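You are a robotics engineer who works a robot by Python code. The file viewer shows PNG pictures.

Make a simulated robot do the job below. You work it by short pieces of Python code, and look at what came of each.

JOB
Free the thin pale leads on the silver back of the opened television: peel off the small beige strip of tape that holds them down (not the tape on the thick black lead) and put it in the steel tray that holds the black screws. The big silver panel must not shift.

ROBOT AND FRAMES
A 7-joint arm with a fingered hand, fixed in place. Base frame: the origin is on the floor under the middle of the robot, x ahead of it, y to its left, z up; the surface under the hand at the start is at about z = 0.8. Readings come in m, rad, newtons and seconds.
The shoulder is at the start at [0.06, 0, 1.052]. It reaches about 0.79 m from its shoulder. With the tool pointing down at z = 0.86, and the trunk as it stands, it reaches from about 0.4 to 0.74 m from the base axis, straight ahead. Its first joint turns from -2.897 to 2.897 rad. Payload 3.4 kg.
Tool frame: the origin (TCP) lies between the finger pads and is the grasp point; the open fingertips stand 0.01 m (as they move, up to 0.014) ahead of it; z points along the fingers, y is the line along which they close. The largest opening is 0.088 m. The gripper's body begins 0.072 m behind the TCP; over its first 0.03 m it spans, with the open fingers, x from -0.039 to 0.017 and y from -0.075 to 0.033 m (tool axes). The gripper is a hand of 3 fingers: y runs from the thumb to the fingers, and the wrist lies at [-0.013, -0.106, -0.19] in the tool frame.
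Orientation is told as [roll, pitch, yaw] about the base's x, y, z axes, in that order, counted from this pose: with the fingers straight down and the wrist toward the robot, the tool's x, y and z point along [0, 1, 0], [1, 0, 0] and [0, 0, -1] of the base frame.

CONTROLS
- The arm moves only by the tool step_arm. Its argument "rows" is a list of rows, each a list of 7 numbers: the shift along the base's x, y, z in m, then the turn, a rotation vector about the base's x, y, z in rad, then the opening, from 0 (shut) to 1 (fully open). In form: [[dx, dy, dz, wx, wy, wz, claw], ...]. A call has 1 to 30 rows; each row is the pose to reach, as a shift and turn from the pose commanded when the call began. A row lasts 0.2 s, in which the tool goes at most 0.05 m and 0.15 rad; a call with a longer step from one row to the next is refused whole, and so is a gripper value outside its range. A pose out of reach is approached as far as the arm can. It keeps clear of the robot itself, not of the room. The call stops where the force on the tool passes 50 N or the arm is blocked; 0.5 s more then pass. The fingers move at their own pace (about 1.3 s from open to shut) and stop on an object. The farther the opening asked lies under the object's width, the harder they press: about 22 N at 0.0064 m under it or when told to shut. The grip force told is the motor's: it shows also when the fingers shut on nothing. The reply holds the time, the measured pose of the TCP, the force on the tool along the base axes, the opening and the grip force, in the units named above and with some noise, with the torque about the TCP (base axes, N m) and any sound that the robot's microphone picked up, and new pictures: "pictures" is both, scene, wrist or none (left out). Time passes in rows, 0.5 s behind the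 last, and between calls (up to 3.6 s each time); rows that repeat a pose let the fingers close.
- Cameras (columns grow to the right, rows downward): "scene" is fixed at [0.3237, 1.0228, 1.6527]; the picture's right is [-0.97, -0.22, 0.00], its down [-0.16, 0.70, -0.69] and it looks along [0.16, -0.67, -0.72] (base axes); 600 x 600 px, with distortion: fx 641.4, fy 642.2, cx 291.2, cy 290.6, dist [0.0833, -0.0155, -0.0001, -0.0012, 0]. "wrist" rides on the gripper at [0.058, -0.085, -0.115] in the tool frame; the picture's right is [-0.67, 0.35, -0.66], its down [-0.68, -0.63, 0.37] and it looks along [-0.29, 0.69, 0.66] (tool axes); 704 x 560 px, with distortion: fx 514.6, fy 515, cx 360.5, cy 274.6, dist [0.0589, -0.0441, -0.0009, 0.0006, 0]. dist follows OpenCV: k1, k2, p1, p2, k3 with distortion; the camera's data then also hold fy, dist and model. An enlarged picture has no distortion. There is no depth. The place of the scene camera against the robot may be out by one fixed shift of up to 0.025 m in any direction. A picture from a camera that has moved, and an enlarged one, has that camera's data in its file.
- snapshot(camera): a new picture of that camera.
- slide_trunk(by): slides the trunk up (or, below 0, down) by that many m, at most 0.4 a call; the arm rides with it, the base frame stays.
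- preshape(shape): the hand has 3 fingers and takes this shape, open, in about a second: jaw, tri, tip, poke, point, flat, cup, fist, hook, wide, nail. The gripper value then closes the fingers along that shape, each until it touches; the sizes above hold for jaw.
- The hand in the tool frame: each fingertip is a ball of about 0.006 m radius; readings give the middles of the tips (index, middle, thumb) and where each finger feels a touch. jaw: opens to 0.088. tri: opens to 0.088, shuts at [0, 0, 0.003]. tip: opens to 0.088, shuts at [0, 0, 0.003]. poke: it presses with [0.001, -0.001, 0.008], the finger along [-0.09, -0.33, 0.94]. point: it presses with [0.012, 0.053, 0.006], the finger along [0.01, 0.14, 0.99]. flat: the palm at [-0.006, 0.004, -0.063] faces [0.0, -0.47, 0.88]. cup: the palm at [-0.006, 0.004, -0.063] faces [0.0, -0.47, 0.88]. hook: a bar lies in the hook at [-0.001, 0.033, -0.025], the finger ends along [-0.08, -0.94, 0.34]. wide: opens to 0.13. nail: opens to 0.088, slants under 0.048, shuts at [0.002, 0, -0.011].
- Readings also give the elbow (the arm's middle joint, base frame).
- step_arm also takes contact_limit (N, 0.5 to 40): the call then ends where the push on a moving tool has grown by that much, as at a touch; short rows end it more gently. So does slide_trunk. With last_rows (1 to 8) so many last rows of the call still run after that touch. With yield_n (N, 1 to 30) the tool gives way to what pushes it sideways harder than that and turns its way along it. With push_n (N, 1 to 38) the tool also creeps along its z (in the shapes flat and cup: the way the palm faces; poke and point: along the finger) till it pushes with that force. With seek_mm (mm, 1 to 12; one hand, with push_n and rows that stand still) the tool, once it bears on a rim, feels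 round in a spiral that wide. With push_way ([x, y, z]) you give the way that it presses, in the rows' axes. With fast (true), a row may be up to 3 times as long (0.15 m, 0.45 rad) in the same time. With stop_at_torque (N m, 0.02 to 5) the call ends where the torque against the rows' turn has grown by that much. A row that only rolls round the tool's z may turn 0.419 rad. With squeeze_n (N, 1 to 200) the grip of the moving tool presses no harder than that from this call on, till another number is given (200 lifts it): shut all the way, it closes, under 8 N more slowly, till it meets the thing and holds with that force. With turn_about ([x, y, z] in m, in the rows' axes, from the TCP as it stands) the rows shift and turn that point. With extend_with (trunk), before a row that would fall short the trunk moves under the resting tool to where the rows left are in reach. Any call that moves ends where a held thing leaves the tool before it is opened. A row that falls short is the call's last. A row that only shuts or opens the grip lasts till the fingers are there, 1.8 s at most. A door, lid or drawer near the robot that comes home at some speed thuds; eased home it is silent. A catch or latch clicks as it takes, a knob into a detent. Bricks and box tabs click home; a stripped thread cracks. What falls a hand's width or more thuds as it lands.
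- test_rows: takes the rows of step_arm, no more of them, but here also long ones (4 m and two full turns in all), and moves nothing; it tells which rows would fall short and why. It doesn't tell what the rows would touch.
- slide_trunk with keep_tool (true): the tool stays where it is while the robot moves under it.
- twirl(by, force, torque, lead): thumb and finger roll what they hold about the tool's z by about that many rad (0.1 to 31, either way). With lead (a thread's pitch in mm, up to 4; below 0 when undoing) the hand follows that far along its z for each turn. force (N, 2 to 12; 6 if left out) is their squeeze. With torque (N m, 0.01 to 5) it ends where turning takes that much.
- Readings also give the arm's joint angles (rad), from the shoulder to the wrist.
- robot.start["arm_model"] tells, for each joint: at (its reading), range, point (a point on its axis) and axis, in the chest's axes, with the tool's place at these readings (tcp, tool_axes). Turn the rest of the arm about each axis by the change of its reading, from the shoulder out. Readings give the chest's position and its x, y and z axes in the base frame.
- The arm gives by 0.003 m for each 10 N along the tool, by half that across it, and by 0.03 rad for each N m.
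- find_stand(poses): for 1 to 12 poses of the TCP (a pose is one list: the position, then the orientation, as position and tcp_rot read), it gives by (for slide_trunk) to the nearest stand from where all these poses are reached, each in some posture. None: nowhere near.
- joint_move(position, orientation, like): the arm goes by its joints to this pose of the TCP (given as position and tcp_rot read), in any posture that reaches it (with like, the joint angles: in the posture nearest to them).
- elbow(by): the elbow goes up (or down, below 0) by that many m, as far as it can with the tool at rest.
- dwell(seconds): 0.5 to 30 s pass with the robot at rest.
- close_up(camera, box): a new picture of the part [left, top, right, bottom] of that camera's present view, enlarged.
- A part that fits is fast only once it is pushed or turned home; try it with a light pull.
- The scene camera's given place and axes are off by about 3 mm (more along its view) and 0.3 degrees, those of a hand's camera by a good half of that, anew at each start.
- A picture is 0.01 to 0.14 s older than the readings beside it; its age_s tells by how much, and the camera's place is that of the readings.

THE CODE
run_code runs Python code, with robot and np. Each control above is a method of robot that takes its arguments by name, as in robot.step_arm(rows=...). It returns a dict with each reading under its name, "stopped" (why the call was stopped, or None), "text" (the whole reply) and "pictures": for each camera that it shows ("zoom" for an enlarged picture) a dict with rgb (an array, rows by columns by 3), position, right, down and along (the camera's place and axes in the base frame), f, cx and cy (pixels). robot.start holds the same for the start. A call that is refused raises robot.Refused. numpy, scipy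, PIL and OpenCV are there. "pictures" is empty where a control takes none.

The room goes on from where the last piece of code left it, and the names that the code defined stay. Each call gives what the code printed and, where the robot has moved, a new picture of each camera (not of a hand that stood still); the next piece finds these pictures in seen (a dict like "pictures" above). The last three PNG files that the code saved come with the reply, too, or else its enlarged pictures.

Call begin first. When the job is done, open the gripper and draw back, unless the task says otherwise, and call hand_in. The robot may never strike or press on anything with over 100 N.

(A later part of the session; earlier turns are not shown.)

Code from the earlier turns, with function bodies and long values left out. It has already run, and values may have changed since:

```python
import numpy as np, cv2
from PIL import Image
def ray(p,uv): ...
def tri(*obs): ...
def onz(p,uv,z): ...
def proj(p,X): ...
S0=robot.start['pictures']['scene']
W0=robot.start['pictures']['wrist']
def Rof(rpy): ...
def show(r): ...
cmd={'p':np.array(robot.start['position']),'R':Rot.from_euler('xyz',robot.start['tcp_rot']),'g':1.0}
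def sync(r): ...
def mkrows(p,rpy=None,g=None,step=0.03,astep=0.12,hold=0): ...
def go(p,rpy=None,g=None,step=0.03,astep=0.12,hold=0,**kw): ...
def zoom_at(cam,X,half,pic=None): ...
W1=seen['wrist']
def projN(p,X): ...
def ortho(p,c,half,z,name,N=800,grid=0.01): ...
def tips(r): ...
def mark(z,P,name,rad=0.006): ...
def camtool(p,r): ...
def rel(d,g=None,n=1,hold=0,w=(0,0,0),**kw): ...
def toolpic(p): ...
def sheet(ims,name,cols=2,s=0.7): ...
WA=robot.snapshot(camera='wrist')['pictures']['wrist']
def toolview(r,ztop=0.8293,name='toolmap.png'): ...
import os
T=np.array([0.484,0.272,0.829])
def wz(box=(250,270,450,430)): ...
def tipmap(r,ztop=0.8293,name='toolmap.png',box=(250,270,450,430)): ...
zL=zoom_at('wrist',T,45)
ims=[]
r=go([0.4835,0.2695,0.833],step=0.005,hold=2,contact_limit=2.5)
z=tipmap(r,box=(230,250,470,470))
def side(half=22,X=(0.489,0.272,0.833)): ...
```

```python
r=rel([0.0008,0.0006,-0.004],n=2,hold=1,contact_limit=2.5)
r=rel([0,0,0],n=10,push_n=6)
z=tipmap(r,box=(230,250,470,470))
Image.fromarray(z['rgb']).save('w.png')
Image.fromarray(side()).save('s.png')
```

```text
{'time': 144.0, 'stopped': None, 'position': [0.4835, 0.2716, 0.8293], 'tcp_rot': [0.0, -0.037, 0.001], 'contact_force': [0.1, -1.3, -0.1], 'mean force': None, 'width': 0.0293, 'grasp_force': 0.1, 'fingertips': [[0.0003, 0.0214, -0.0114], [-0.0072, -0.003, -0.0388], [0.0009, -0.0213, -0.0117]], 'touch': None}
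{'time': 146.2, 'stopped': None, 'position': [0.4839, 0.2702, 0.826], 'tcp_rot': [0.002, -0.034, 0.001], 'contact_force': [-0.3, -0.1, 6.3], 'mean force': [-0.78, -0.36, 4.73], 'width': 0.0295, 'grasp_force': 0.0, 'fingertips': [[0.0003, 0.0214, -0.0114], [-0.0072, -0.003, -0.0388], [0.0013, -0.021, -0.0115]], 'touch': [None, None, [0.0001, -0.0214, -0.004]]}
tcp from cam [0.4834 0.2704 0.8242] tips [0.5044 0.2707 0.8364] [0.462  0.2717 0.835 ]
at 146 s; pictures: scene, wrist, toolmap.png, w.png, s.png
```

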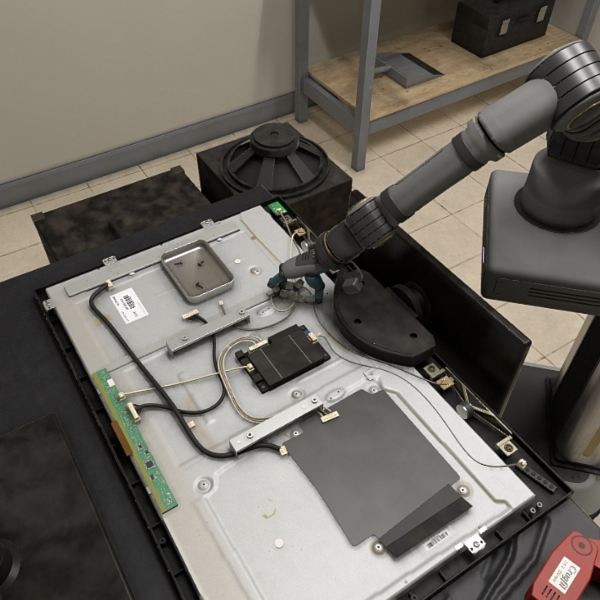

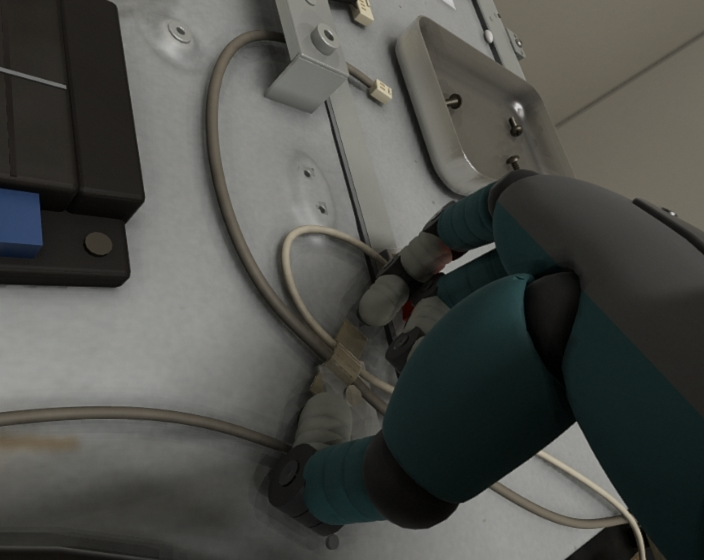

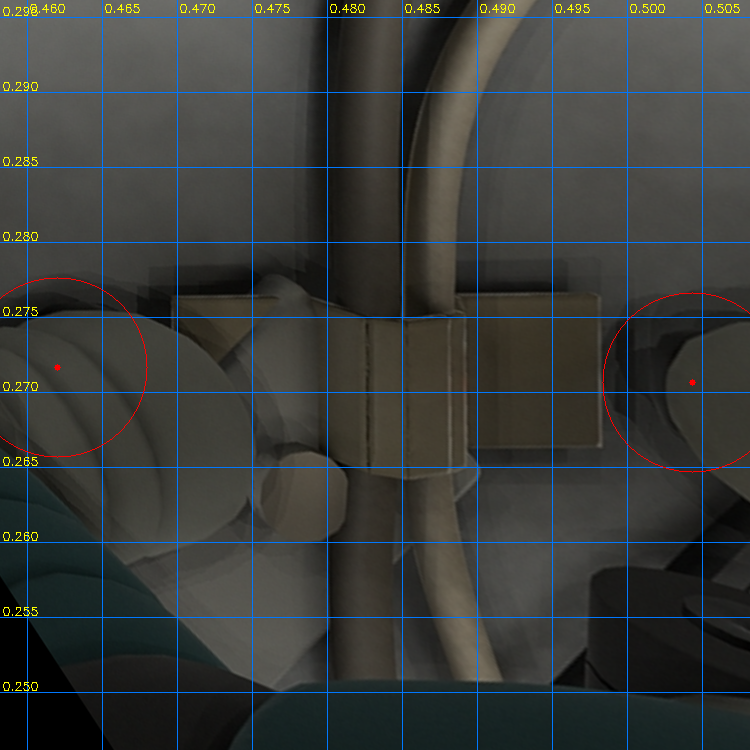

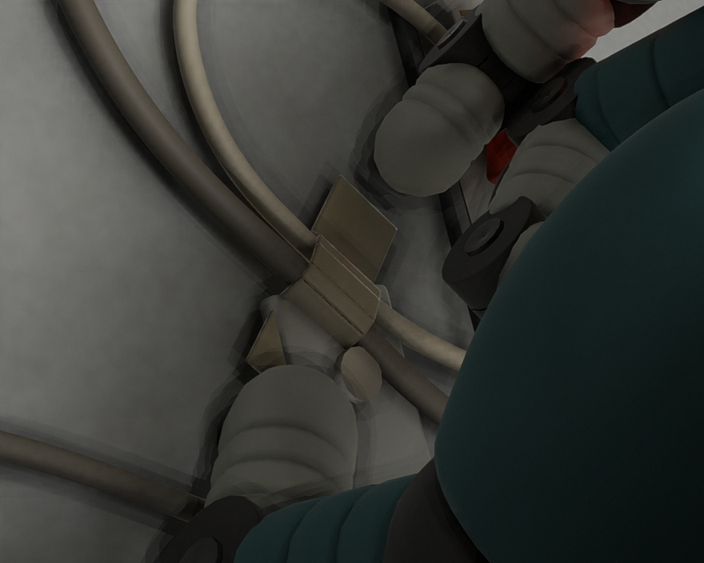

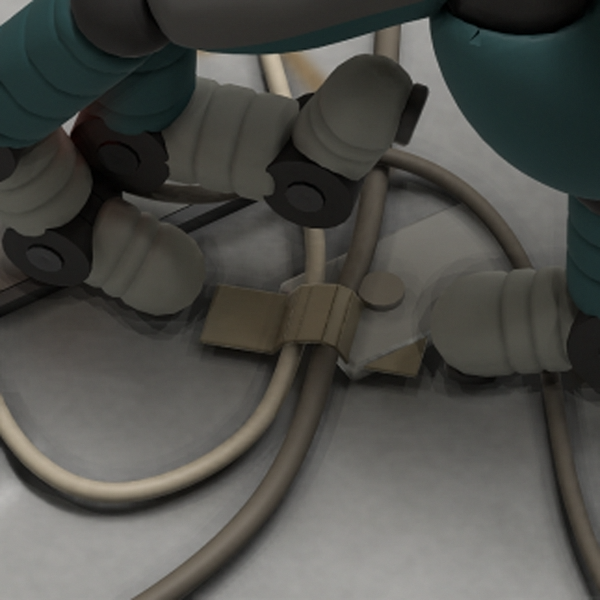

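```python
r=rel([0,0,0.012],n=3)
r=go([0.481,0.272,0.89],[0,0,0.0],step=0.015)
r=go([0.479,0.272,0.89],[0,0.04,np.pi/2],g=0.13,hold=1)
r=go([0.479,0.272,0.855],step=0.012,hold=1)
r=go([0.479,0.272,0.834],step=0.005,hold=2,contact_limit=2.5)
z=tipmap(r)
Image.fromarray(z['rgb']).save('w.png')
```

```text
{'time': 147.2, 'stopped': None, 'position': [0.484, 0.2724, 0.8322], 'tcp_rot': [0.002, -0.037, 0.001], 'contact_force': [0.0, 1.0, 0.8], 'mean force': None, 'width': 0.0298, 'grasp_force': 0.1, 'fingertips': [[0.0003, 0.0214, -0.0114], [-0.0072, -0.003, -0.0388], [0.0008, -0.0218, -0.0117]], 'touch': None}
{'time': 148.6, 'stopped': None, 'position': [0.4802, 0.2708, 0.8924], 'tcp_rot': [-0.002, 0.003, 0.0], 'contact_force': [-0.2, 0.7, 0.2], 'torque': [-0.01, 0.01, 0.0], 'width': 0.0298, 'grasp_force': 0.1, 'fingertips': [[0.0003, 0.0214, -0.0114], [-0.0072, -0.003, -0.0388], [0.002, -0.0209, -0.0115]]}
{'time': 152.9, 'stopped': None, 'position': [0.4788, 0.2703, 0.8915], 'tcp_rot': [-0.002, 0.04, 1.565], 'contact_force': [-0.1, -0.1, 0.2], 'torque': [-0.01, 0.0, 0.02], 'width': 0.0115, 'grasp_force': 0.1, 'fingertips': [[0.0031, 0.0117, -0.0111], [-0.0077, -0.0035, -0.0397], [0.0017, -0.0118, -0.0109]]}
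{'time': 154.1, 'stopped': None, 'position': [0.4783, 0.2702, 0.8574], 'tcp_rot': [-0.002, 0.04, 1.565], 'contact_force': [0.6, 0.3, -0.1], 'torque': [0.03, 0.0, 0.02], 'width': 0.0115, 'grasp_force': 0.1, 'fingertips': [[0.0031, 0.0117, -0.0111], [-0.0077, -0.0035, -0.0397], [0.0017, -0.0118, -0.0109]]}
{'time': 155.8, 'stopped': None, 'position': [0.4796, 0.2708, 0.8386], 'tcp_rot': [-0.002, 0.04, 1.565], 'contact_force': [-0.5, 0.1, 1.0], 'torque': [-0.01, -0.02, 0.03], 'width': 0.0115, 'grasp_force': 0.0, 'fingertips': [[0.0031, 0.0117, -0.0111], [-0.0077, -0.0035, -0.0397], [0.0017, -0.0118, -0.0109]]}
tcp from cam [0.4786 0.2691 0.8371] tips [0.4755 0.2813 0.8477] [0.4768 0.2578 0.8485]
at 156 s; pictures: scene, wrist, toolmap.png, w.png
```

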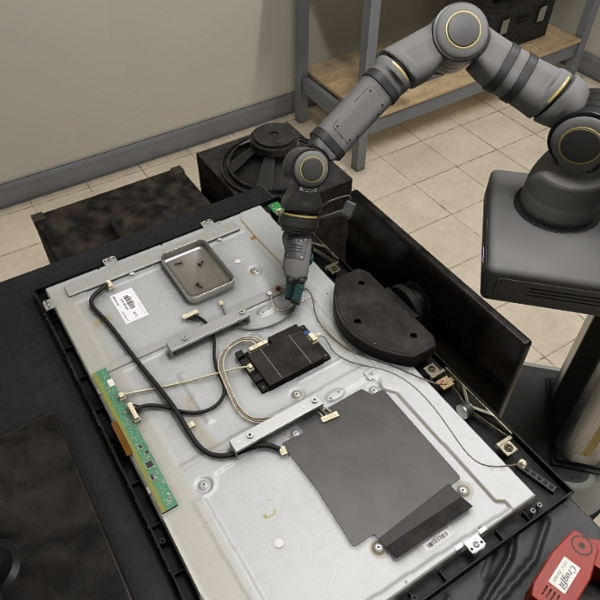

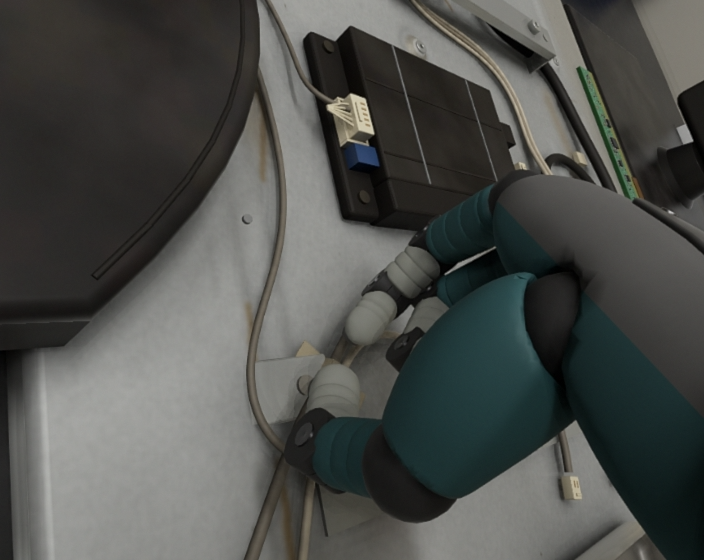

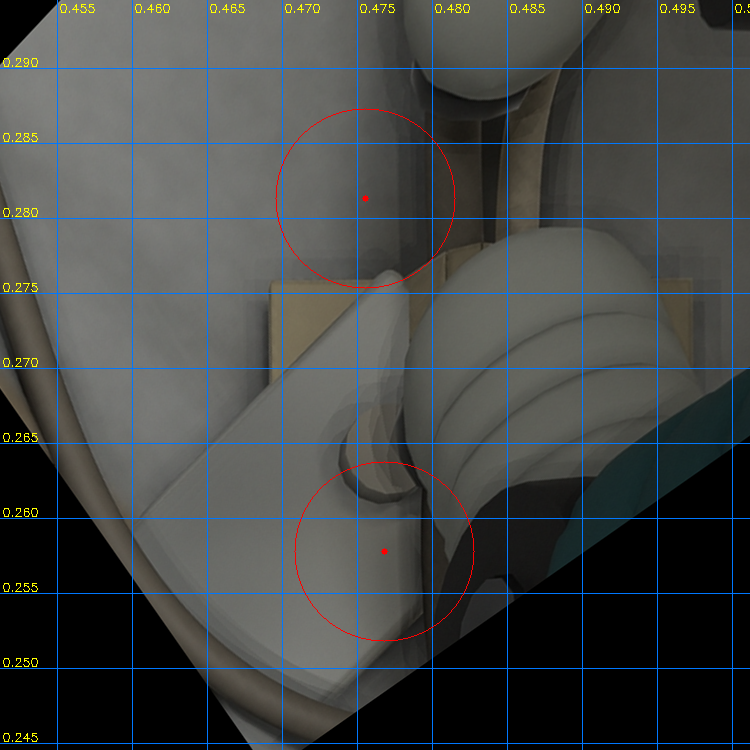

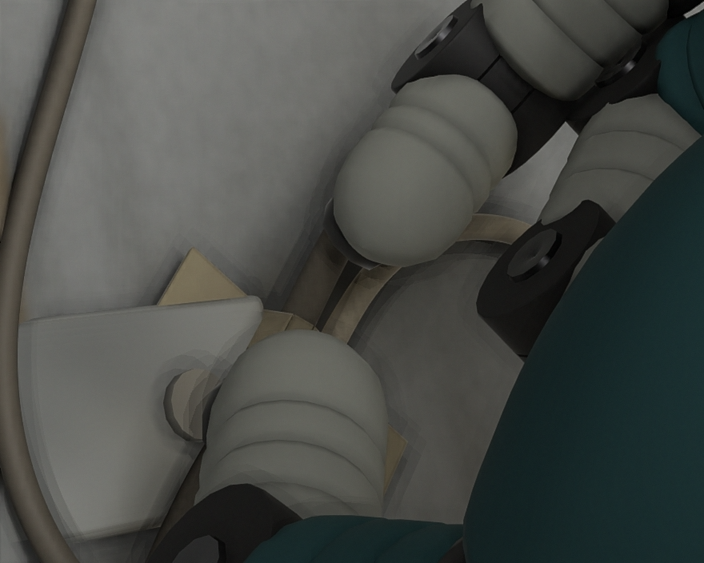

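```python
r=rel([0.0003,0.0012,-0.007],n=3,hold=1,contact_limit=2.5)
r=rel([0,0,0],n=12,push_n=4)
z=tipmap(r)
Image.fromarray(z['rgb']).save('w.png')
```

```text
{'time': 156.9, 'stopped': None, 'position': [0.4791, 0.2707, 0.8285], 'tcp_rot': [-0.002, 0.04, 1.565], 'contact_force': [0.0, 0.6, 0.6], 'mean force': None, 'width': 0.0115, 'grasp_force': 0.1, 'fingertips': [[0.0031, 0.0117, -0.0111], [-0.0077, -0.0035, -0.0397], [0.0017, -0.0118, -0.0109]], 'touch': None}
{'time': 159.7, 'stopped': None, 'position': [0.4784, 0.2703, 0.8265], 'tcp_rot': [-0.003, 0.036, 1.567], 'contact_force': [0.0, -1.3, 4.0], 'mean force': [-0.72, -0.76, 3.55], 'width': 0.0115, 'grasp_force': 0.1, 'fingertips': [[0.0023, 0.0123, -0.0099], [-0.0077, -0.0035, -0.0397], [0.0013, -0.0115, -0.0105]], 'touch': None}
tcp from cam [0.4771 0.2704 0.8267] tips [0.4748 0.2831 0.8361] [0.4757 0.2593 0.8376]
at 160 s; pictures: scene, wrist, toolmap.png, w.png
```

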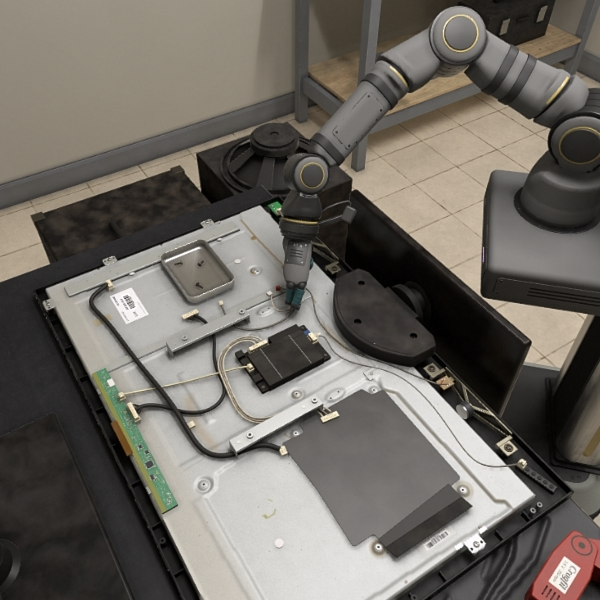

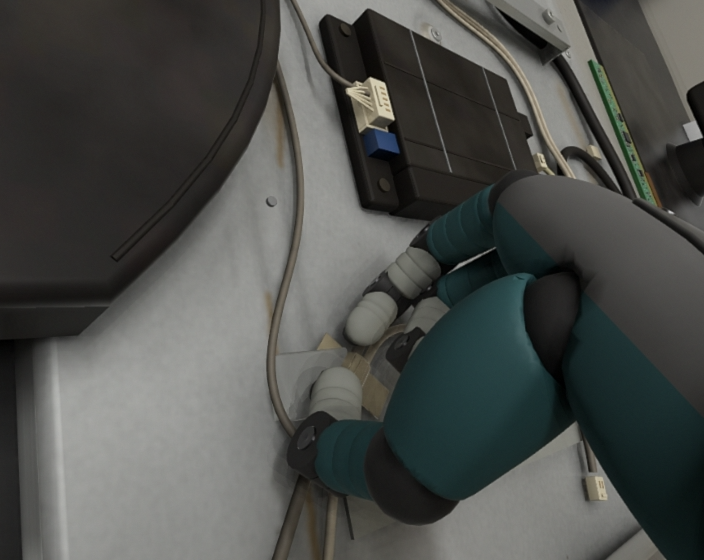

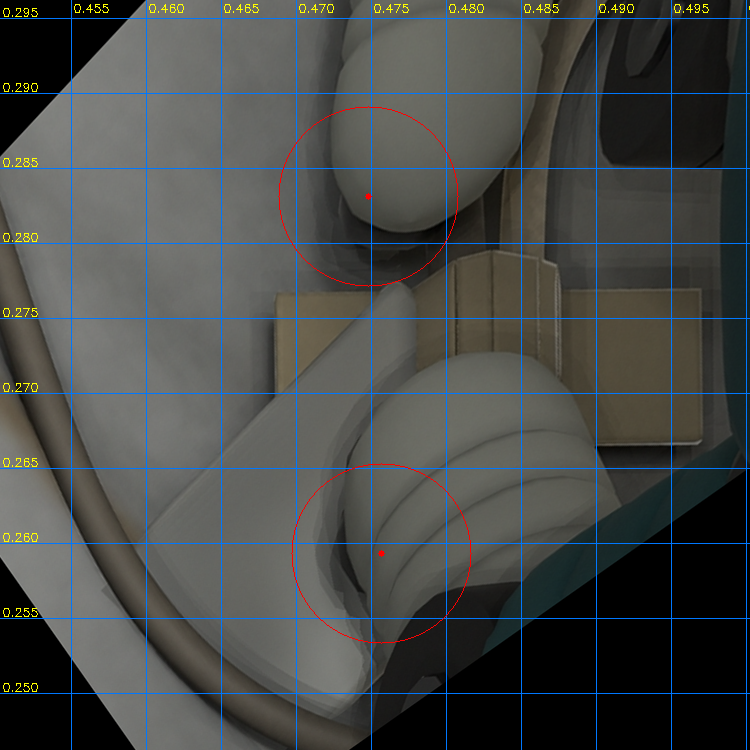

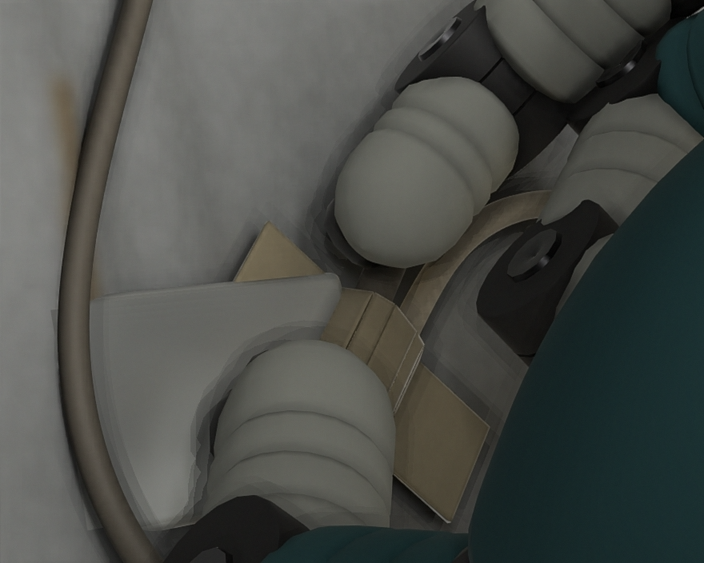

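```python
r=rel([0,0,0.005],n=2,hold=1)
r=rel([0.002,0.0008,0.0],n=1,hold=2)
r=rel([0,0,0],n=12,push_n=6)
z=tipmap(r)
Image.fromarray(z['rgb']).save('w.png')
print(r['text'])
```

```text
{'time': 160.8, 'stopped': None, 'position': [0.4797, 0.2703, 0.8296], 'tcp_rot': [-0.002, 0.04, 1.567], 'contact_force': [0.7, -0.4, 0.4], 'mean force': None, 'width': 0.0134, 'grasp_force': 0.0, 'fingertips': [[0.0027, 0.0134, -0.0102], [-0.0077, -0.0035, -0.0397], [0.0016, -0.0117, -0.0109]], 'touch': None}
{'time': 161.5, 'stopped': None, 'position': [0.4817, 0.2704, 0.8304], 'tcp_rot': [-0.002, 0.04, 1.567], 'contact_force': [0.1, 0.1, -1.1], 'mean force': [-0.75, -0.37, 0.16], 'width': 0.013, 'grasp_force': 0.1, 'fingertips': [[0.002, 0.0122, -0.0098], [-0.0077, -0.0035, -0.0397], [0.0016, -0.0117, -0.0109]], 'touch': None}
{'time': 164.2, 'stopped': None, 'position': [0.4807, 0.2697, 0.8264], 'tcp_rot': [-0.004, 0.038, 1.566], 'contact_force': [-2.7, -0.2, 7.0], 'mean force': [-0.76, 0.74, 4.28], 'width': 0.009, 'grasp_force': 0.3, 'fingertips': [[0.0032, 0.0082, -0.0119], [-0.0076, -0.0045, -0.0406], [0.0023, -0.0101, -0.0131]], 'touch': None}
tcp from cam [0.4795 0.2695 0.8257] tips [0.4762 0.2782 0.8372] [0.4771 0.26   0.8391]
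time: 164.2
position: [0.4807, 0.2697, 0.8264]
tcp_rot: [-0.004, 0.038, 1.566]
contact_force: [-2.7, -0.2, 7.0]
mean force: [-0.76, 0.74, 4.28]
torque: [0.01, 0.04, -0.02]
width: 0.009
grasp_force: 0.3
shape: nail
fingertips: [[0.0032, 0.0082, -0.0119], [-0.0076, -0.0045, -0.0406], [0.0023, -0.0101, -0.0131]]
joint angles: [0.236, 1.07, 0.902, 1.492, -0.288, 0.641, -1.108]
elbow: [0.299, -0.0318, 1.1591]
joints allow a turn about the tool's z of: [3.316, -1.047]
trunk travel left (down, up): [-0.525, 0.065]
chest position: [-0.0007, 0.0006, 1.0517]
chest axes: [[1.0, 0.0, 0.0006], [0.0, 1.0, -0.0005], [-0.0006, 0.0005, 1.0]]
at 164 s; pictures: scene, wrist, toolmap.png, w.png
```

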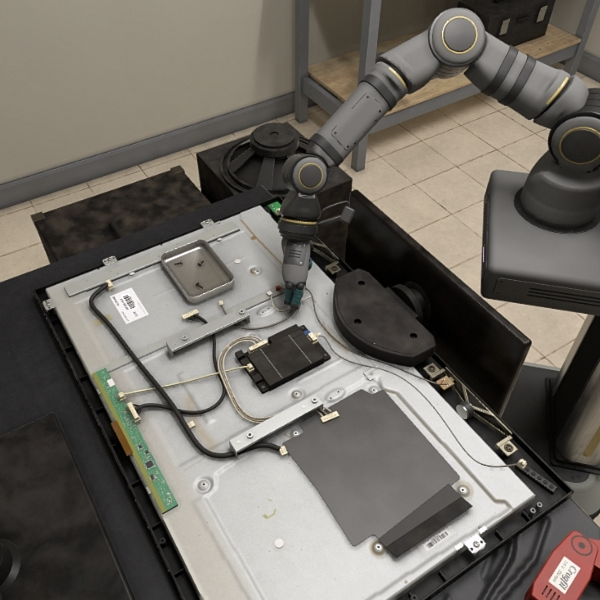

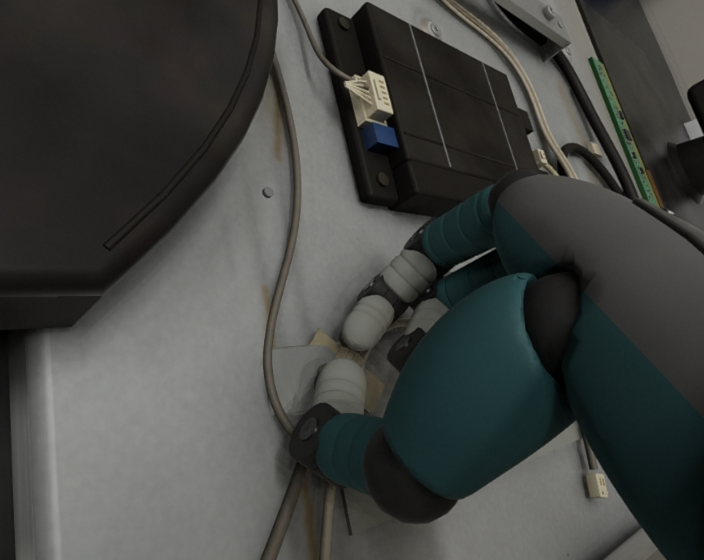

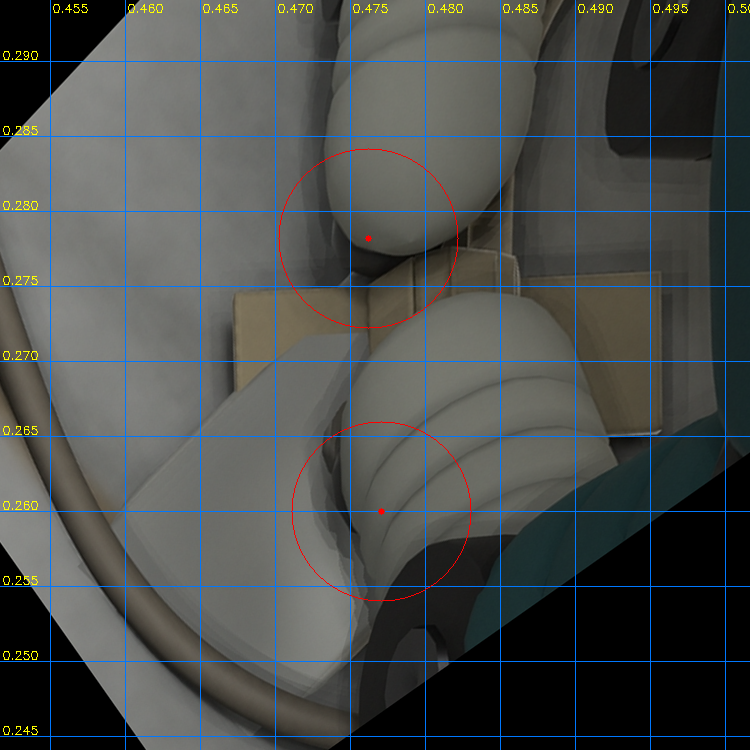

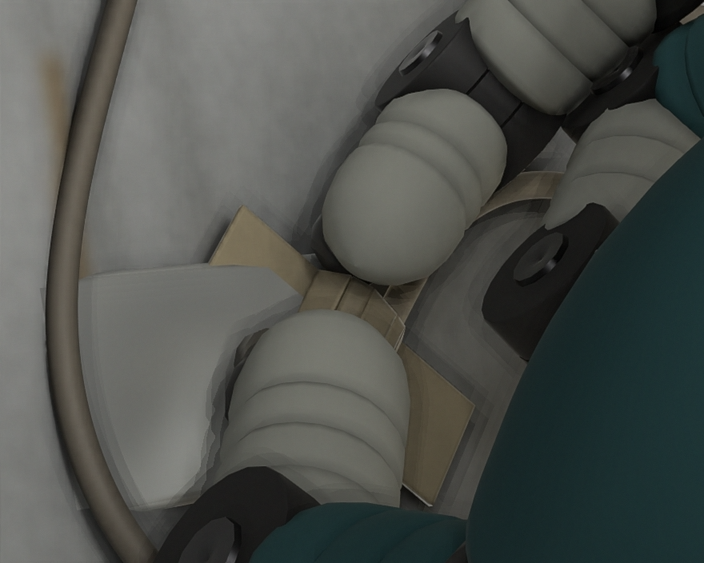

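```python
r=rel([0,0,0],g=0.0,n=8,push_n=4,squeeze_n=6)
z=tipmap(r)
Image.fromarray(z['rgb']).save('w.png')
Image.fromarray(side()).save('s.png')
```

```text
{'time': 166.2, 'stopped': None, 'position': [0.4807, 0.2695, 0.8269], 'tcp_rot': [-0.002, 0.04, 1.566], 'contact_force': [-2.1, -1.3, 4.3], 'mean force': [-1.59, -1.04, 5.02], 'width': 0.0077, 'grasp_force': 6.2, 'fingertips': [[0.0032, 0.0082, -0.0119], [-0.007, -0.0019, -0.0487], [0.0016, -0.0104, -0.0112]], 'touch': [[0.002, 0.0036, -0.0063], None, [0.001, -0.0058, -0.006]]}
tcp from cam [0.4801 0.2695 0.8257] tips [0.4769 0.2782 0.8373] [0.4784 0.2596 0.8373]
at 166 s; pictures: scene, wrist, toolmap.png, w.png, s.png
```

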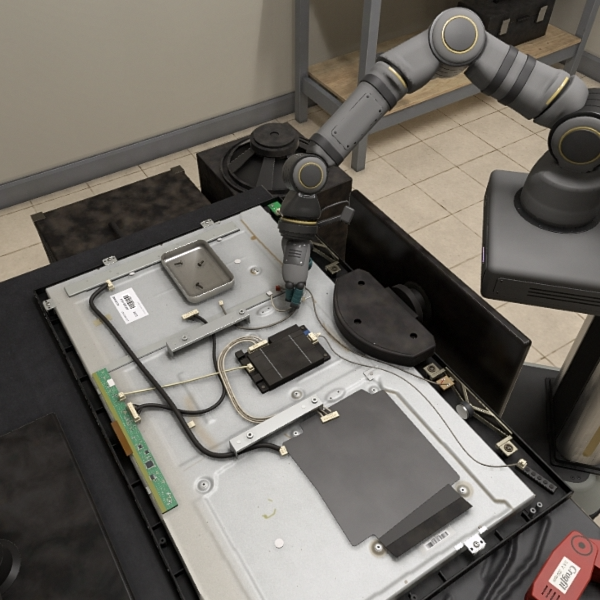

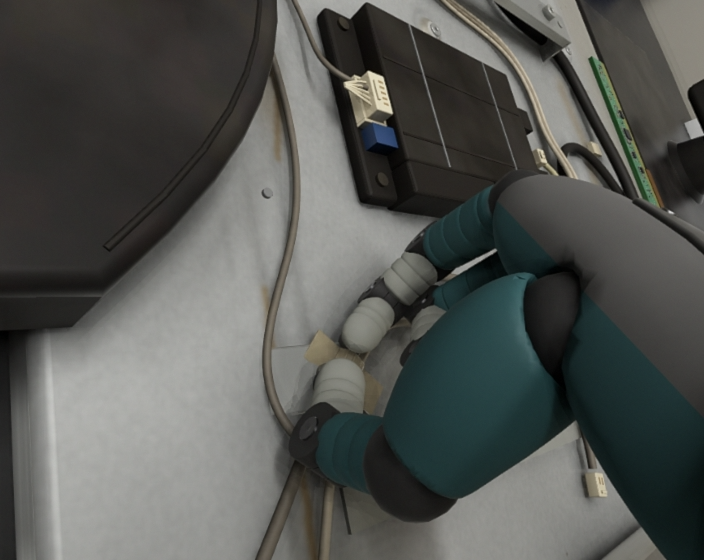

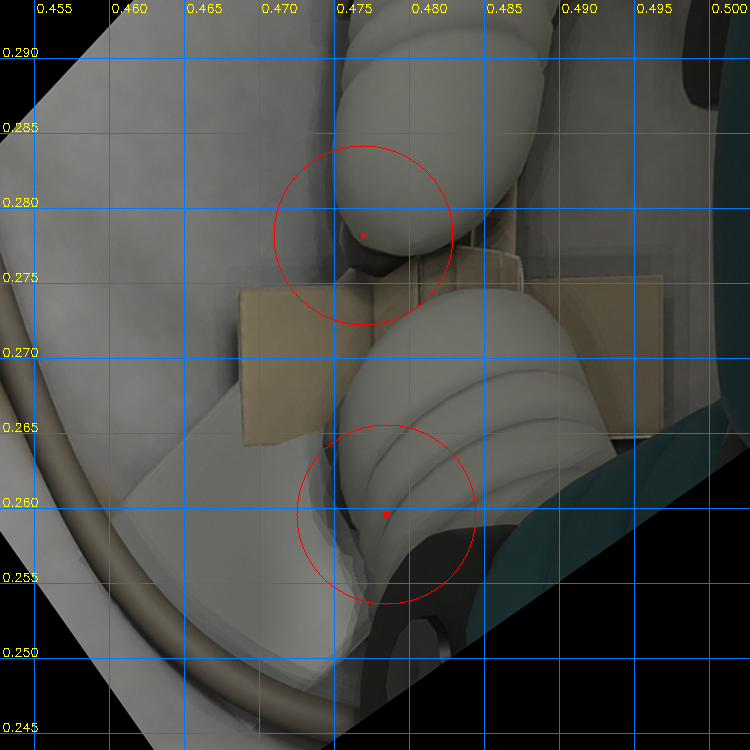

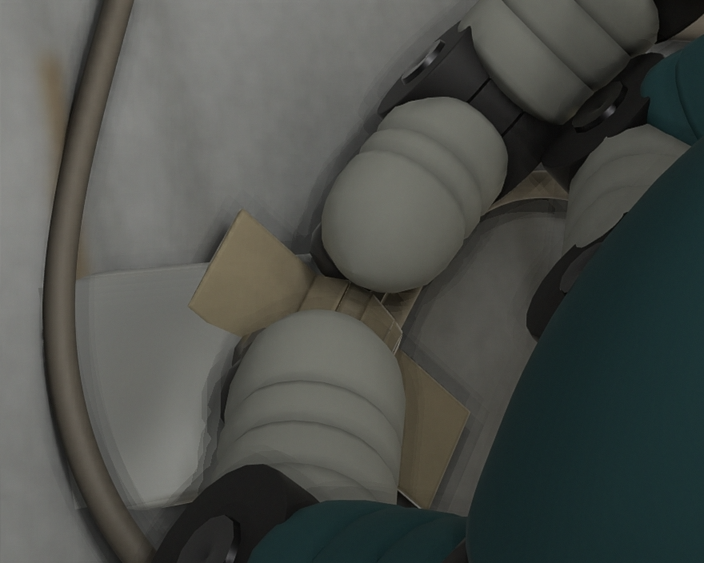

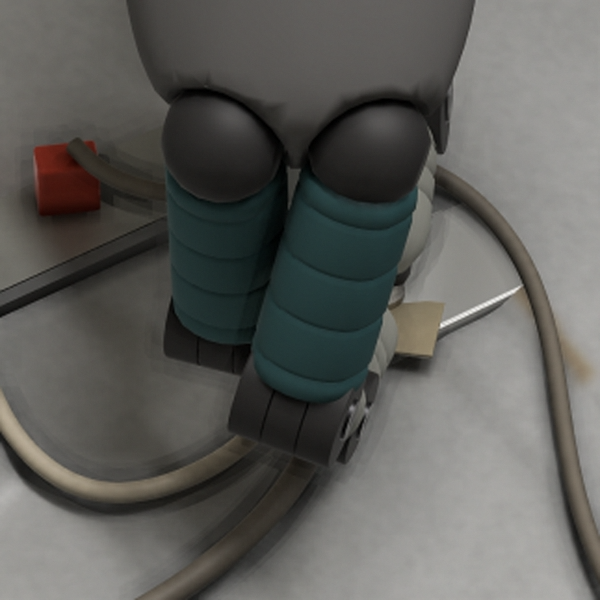

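```python
ims=[]
for dz in [0.003,0.003,0.004]:
    r=rel([0,0,dz],n=3,hold=2)
    ims.append(wz((250,270,450,430))['rgb'])
    if r['stopped']: break
sheet(ims,'sheet.png',s=0.75)
Image.fromarray(side(30)).save('s.png')
```

```text
{'time': 167.3, 'stopped': None, 'position': [0.4807, 0.2693, 0.8285], 'tcp_rot': [-0.002, 0.041, 1.566], 'contact_force': [0.2, 0.0, -0.4], 'mean force': [-0.52, 0.21, 0.33], 'width': 0.0074, 'grasp_force': 6.0, 'fingertips': [[0.0032, 0.0076, -0.0106], [-0.0074, -0.0017, -0.0504], [0.0016, -0.0104, -0.0112]], 'touch': [[0.0022, 0.0043, -0.0061], None, [0.0007, -0.0069, -0.0059]]}
{'time': 168.4, 'stopped': None, 'position': [0.4828, 0.2701, 0.8297], 'tcp_rot': [-0.002, 0.041, 1.566], 'contact_force': [0.1, 0.9, -1.3], 'mean force': [0.2, 0.04, -0.18], 'width': 0.0074, 'grasp_force': 4.9, 'fingertips': [[0.0032, 0.0076, -0.0106], [-0.0074, -0.0017, -0.0504], [0.0016, -0.0104, -0.0112]], 'touch': [[0.0025, 0.0034, -0.0063], None, [0.0012, -0.0066, -0.0064]]}
{'time': 169.5, 'stopped': None, 'position': [0.4816, 0.2704, 0.8329], 'tcp_rot': [-0.002, 0.041, 1.566], 'contact_force': [-0.2, 0.3, -0.3], 'mean force': [0.11, 0.24, -0.07], 'width': 0.0074, 'grasp_force': 6.5, 'fingertips': [[0.0032, 0.0076, -0.0106], [-0.0074, -0.0017, -0.0504], [0.0016, -0.0104, -0.0112]], 'touch': [[0.0011, 0.0039, -0.0066], None, [0.0006, -0.0059, -0.0057]]}
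at 170 s; pictures: scene, wrist, sheet.png, s.png
```

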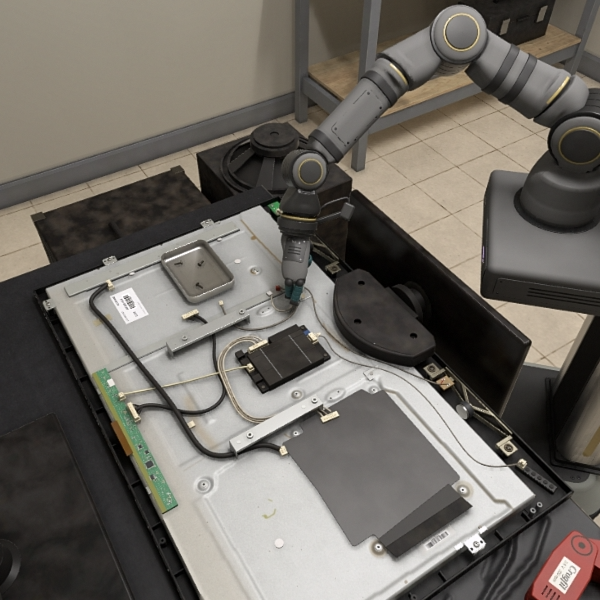

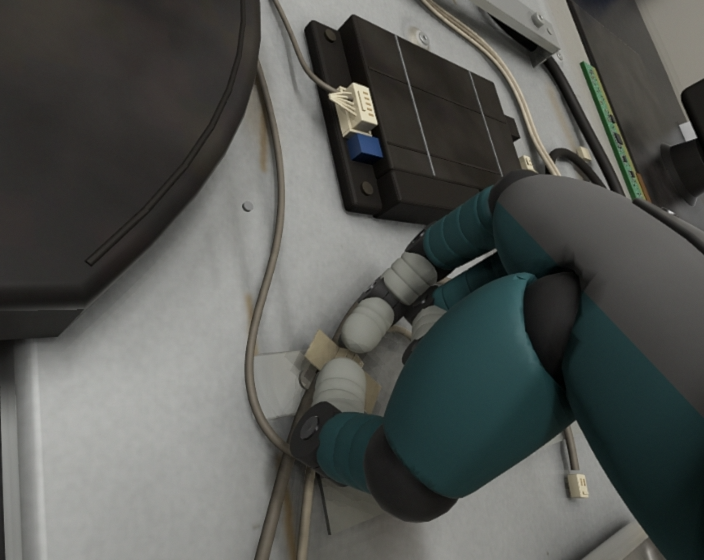

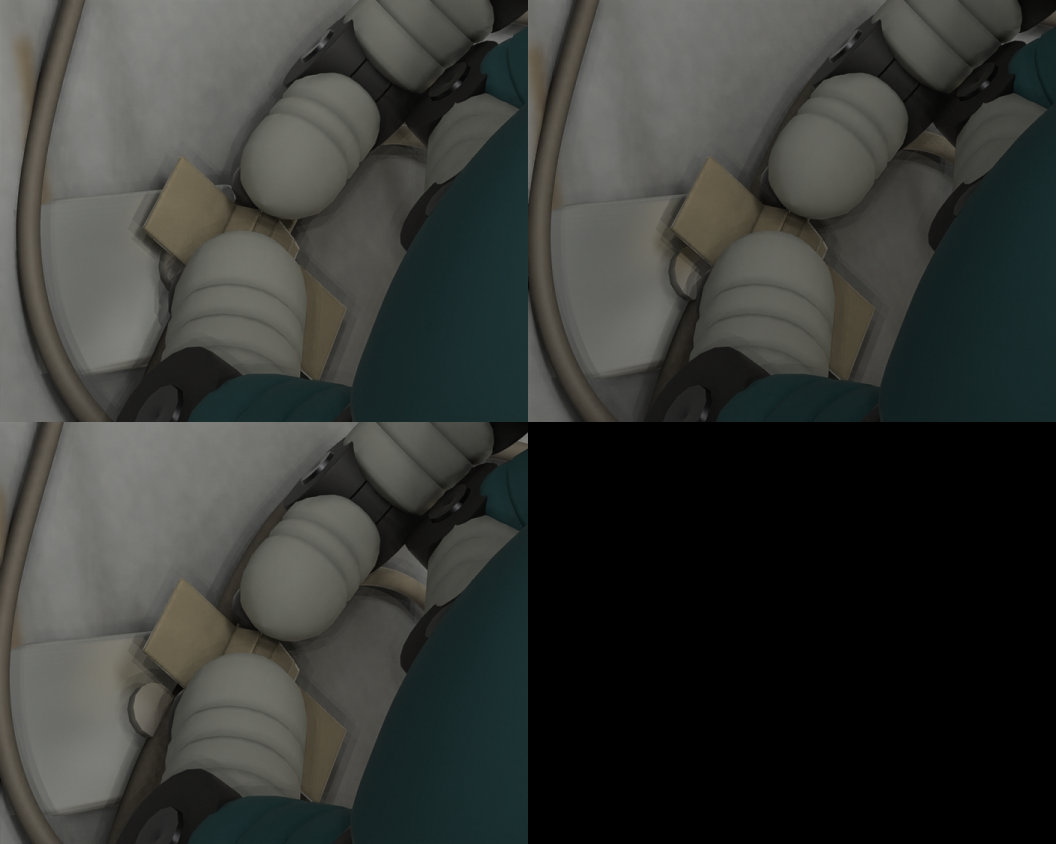

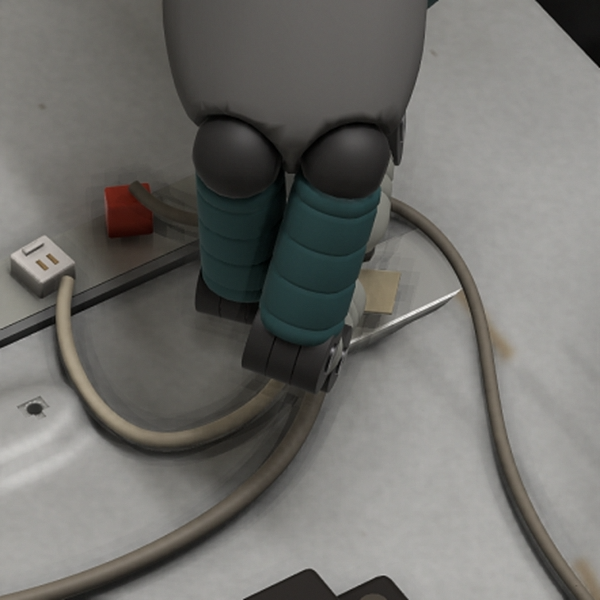

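```python
r=rel([0,0,0.012],n=4,hold=1)
if not r['stopped']:
    r=rel([0,0,0.03],n=5,hold=1)
Image.fromarray(wz((200,250,450,520))['rgb']).save('w.png')
Image.fromarray(side(45,(0.489,0.272,0.85))).save('s.png')
```

```text
{'time': 170.8, 'stopped': None, 'position': [0.4827, 0.2698, 0.8468], 'tcp_rot': [-0.002, 0.041, 1.566], 'contact_force': [-0.1, -0.7, -0.8], 'mean force': None, 'width': 0.0074, 'grasp_force': 6.0, 'fingertips': [[0.0032, 0.0076, -0.0106], [-0.0074, -0.0017, -0.0504], [0.0016, -0.0104, -0.0112]], 'touch': [[0.0017, 0.0044, -0.0076], None, [0.0009, -0.0056, -0.0056]]}
{'time': 172.2, 'stopped': None, 'position': [0.4821, 0.2694, 0.8776], 'tcp_rot': [-0.002, 0.041, 1.566], 'contact_force': [-0.2, 0.0, 0.7], 'mean force': None, 'width': 0.0074, 'grasp_force': 5.5, 'fingertips': [[0.0032, 0.0076, -0.0106], [-0.0074, -0.0017, -0.0504], [0.0016, -0.0104, -0.0112]], 'touch': [[0.0018, 0.0034, -0.0078], None, [0.0009, -0.0065, -0.0057]]}
at 172 s; pictures: scene, wrist, w.png, s.png
```

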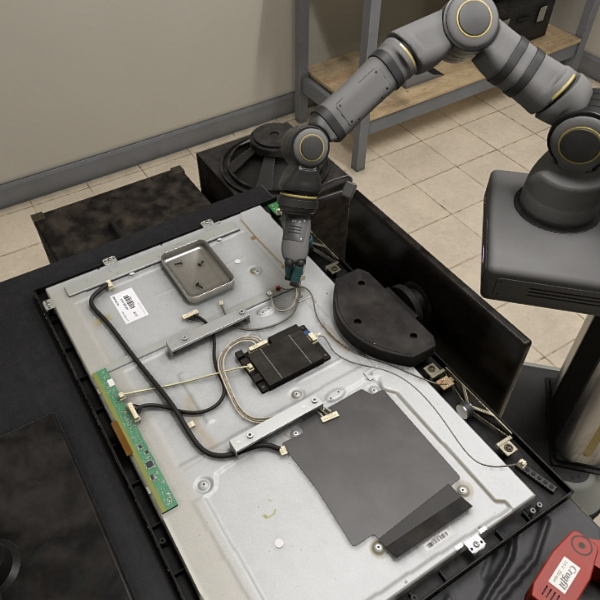

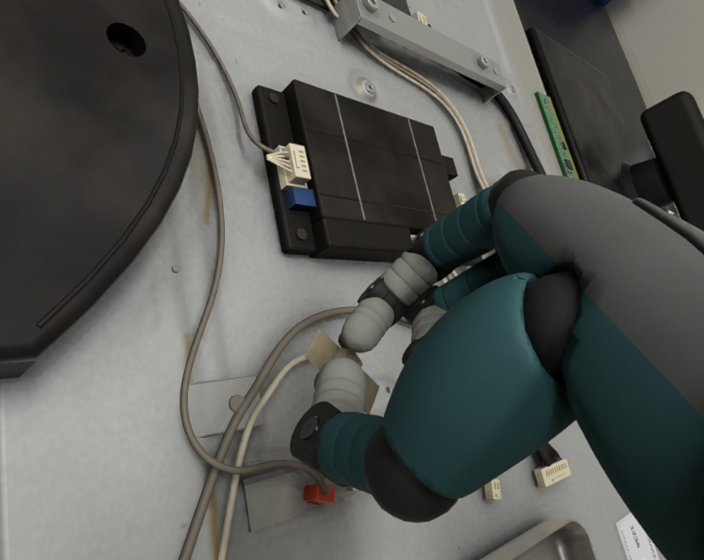

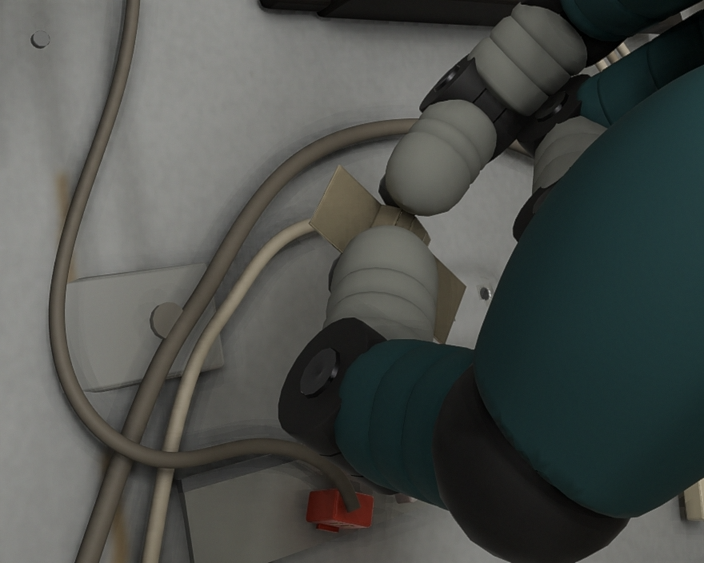

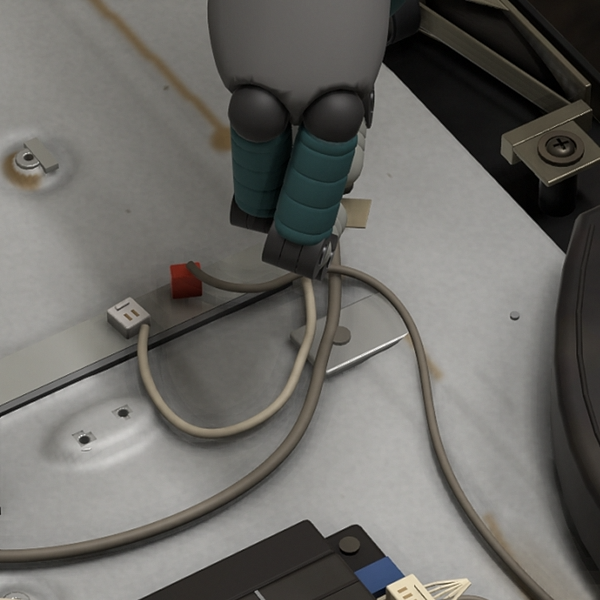

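```python
for n,a,b in [('sA',(197.5,285.5),(362,166)),('sB',(177,263.5),(403,170)),('sC',(200,264),(397,196))]:
    print(n,tri((S0,a),(W0,b))[0])
print('sA wrist-only',tri((W0,(362,166)),(WA,(373,203)),(W1,(347,226))))
ims=[]
a=ortho(S0,[0.675,0.255],0.1,0.829,'t1.png',N=600,grid=0.02)
b=ortho(W0,[0.675,0.255],0.1,0.845,'t2.png',N=600,grid=0.02)
c=ortho(S0,[0.675,0.255],0.1,0.845,'t3.png',N=600,grid=0.02)
for P in [[0.655,0.262,0.832],[0.665,0.258,0.832]]:
  for rpy in [[0,0,0.4],[0,-0.1,0.4],[0,-0.1,0.7],[0.15,-0.05,0.9]]:
    rows=mkrows([P[0],P[1],0.89],rpy,step=0.03)
    last=list(rows[-1]);last[2]+=P[2]-0.89
    print(P,rpy,robot.test_rows(rows=rows+[last])['text'].split('\n')[0])
```

```text
sA [0.6659 0.2813 0.8298]
sB [0.7201 0.2375 0.8326]
sC [0.6805 0.225  0.8279]
sA wrist-only (array([0.6429, 0.2845, 0.8434]), [np.float64(0.0016257196298539772), np.float64(0.0011918962060824534), np.float64(0.00043428426860300817)])
[0.655, 0.262, 0.832] [0, 0, 0.4] every row is in reach
[0.655, 0.262, 0.832] [0, -0.1, 0.4] every row is in reach
[0.655, 0.262, 0.832] [0, -0.1, 0.7] every row is in reach
[0.655, 0.262, 0.832] [0.15, -0.05, 0.9] every row is in reach
[0.665, 0.258, 0.832] [0, 0, 0.4] every row is in reach
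[0.665, 0.258, 0.832] [0, -0.1, 0.4] every row is in reach
[0.665, 0.258, 0.832] [0, -0.1, 0.7] every row is in reach
[0.665, 0.258, 0.832] [0.15, -0.05, 0.9] would fall short: row 7, 8 (row 7: the arm is stretched; short by 0.011 m and 0.035 rad; no clear posture reaches the last pose from here; it does with the tool turned by [0.401, -0.314, -0.07] rad about the base axes; with extend_with the robot looks for a place from which the rows are in reach)
at 172 s; pictures: scene, wrist, t1.png, t2.png, t3.png
```

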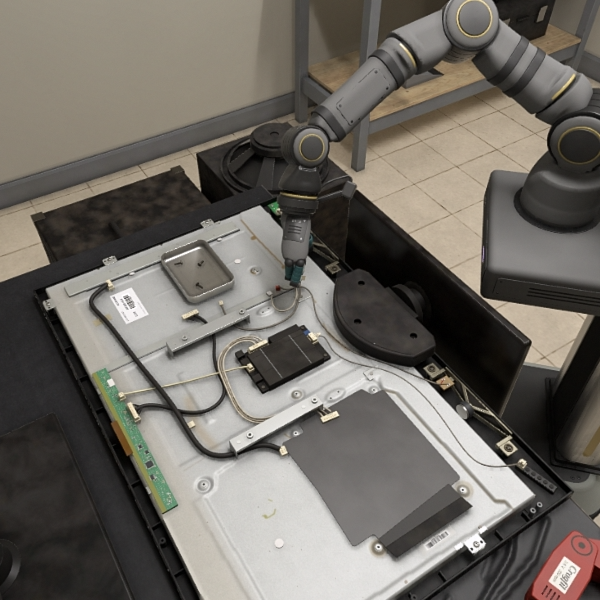

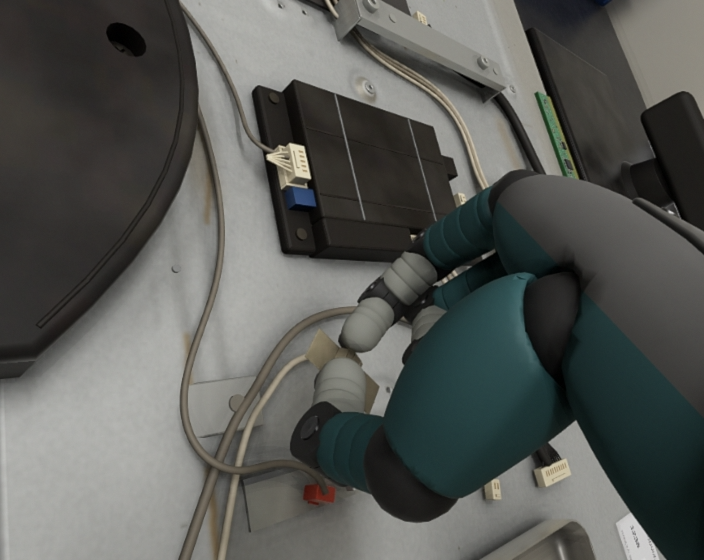

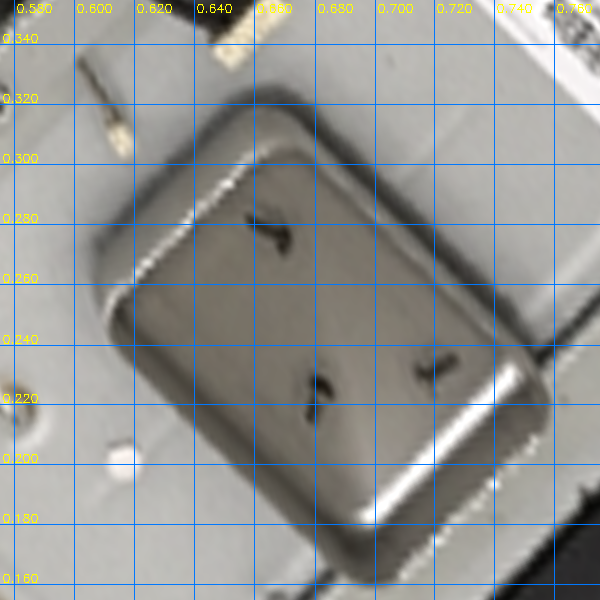

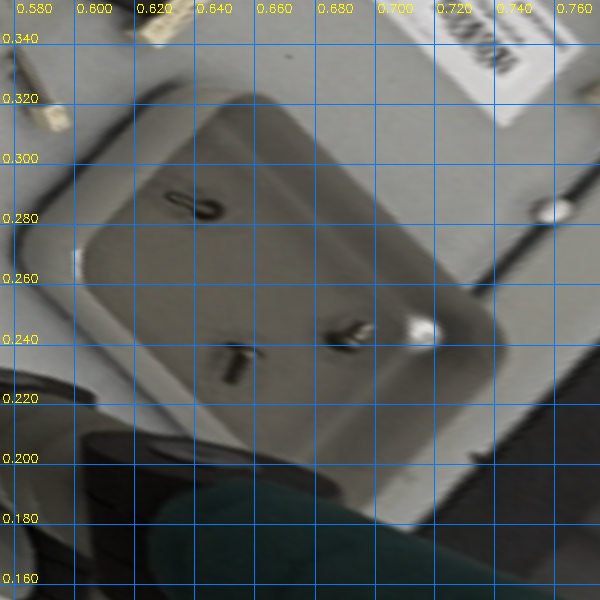

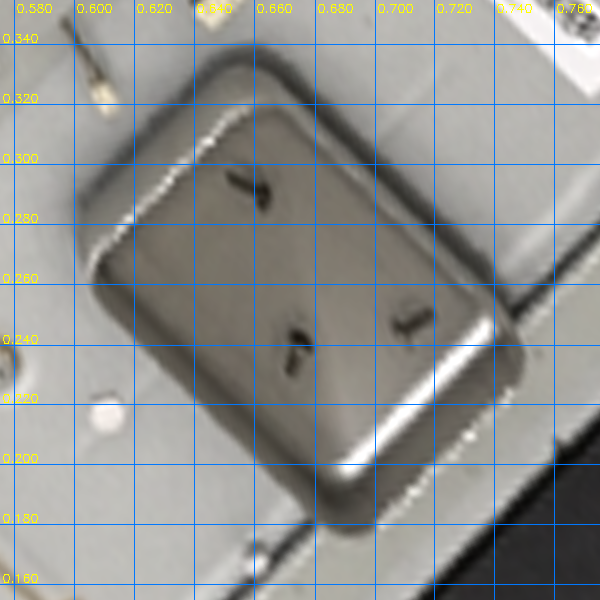

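```python
for rpy in [[0,-0.08,0.1],[0,-0.08,0.2],[0,-0.1,0.3]]:
    P=[0.664,0.256,0.83]
    rows=mkrows([P[0],P[1],0.90],rpy,step=0.03)
    last=list(rows[-1]);last[2]+=P[2]-0.90
    print(P,rpy,robot.test_rows(rows=rows+[last])['text'].split('\n')[0])
r=go([0.50,0.268,0.905],step=0.01)
r=go([0.62,0.256,0.905],[0,-0.08,0.2],step=0.012,astep=0.07,hold=1)
print(r.get('touch'))
WT=robot.snapshot(camera='wrist')['pictures']['wrist']
ortho(WT,[0.672,0.252],0.09,0.831,'t1.png',N=700,grid=0.02)
ortho(WT,[0.672,0.252],0.09,0.847,'t2.png',N=700,grid=0.02)
```

```text
[0.664, 0.256, 0.83] [0, -0.08, 0.1] every row is in reach
[0.664, 0.256, 0.83] [0, -0.08, 0.2] every row is in reach
[0.664, 0.256, 0.83] [0, -0.1, 0.3] every row is in reach
{'time': 173.5, 'stopped': None, 'position': [0.4998, 0.2684, 0.9058], 'tcp_rot': [-0.002, 0.041, 1.566], 'contact_force': [0.8, -0.3, 0.1], 'torque': [0.02, -0.01, 0.03], 'width': 0.0074, 'grasp_force': 6.0, 'fingertips': [[0.0032, 0.0076, -0.0106], [-0.0074, -0.0017, -0.0504], [0.0016, -0.0104, -0.0112]]}
{'time': 178.1, 'stopped': None, 'position': [0.6192, 0.2586, 0.9045], 'tcp_rot': [-0.003, -0.078, 0.203], 'contact_force': [0.8, -1.1, 0.5], 'torque': [0.03, -0.06, 0.01], 'width': 0.0074, 'grasp_force': 5.6, 'fingertips': [[0.0032, 0.0076, -0.0106], [-0.0074, -0.0017, -0.0504], [0.0016, -0.0104, -0.0112]]}
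[[0.0019, 0.0044, -0.0066], None, [0.0008, -0.0063, -0.0059]]
at 178 s; pictures: scene, wrist, t1.png, t2.png
```

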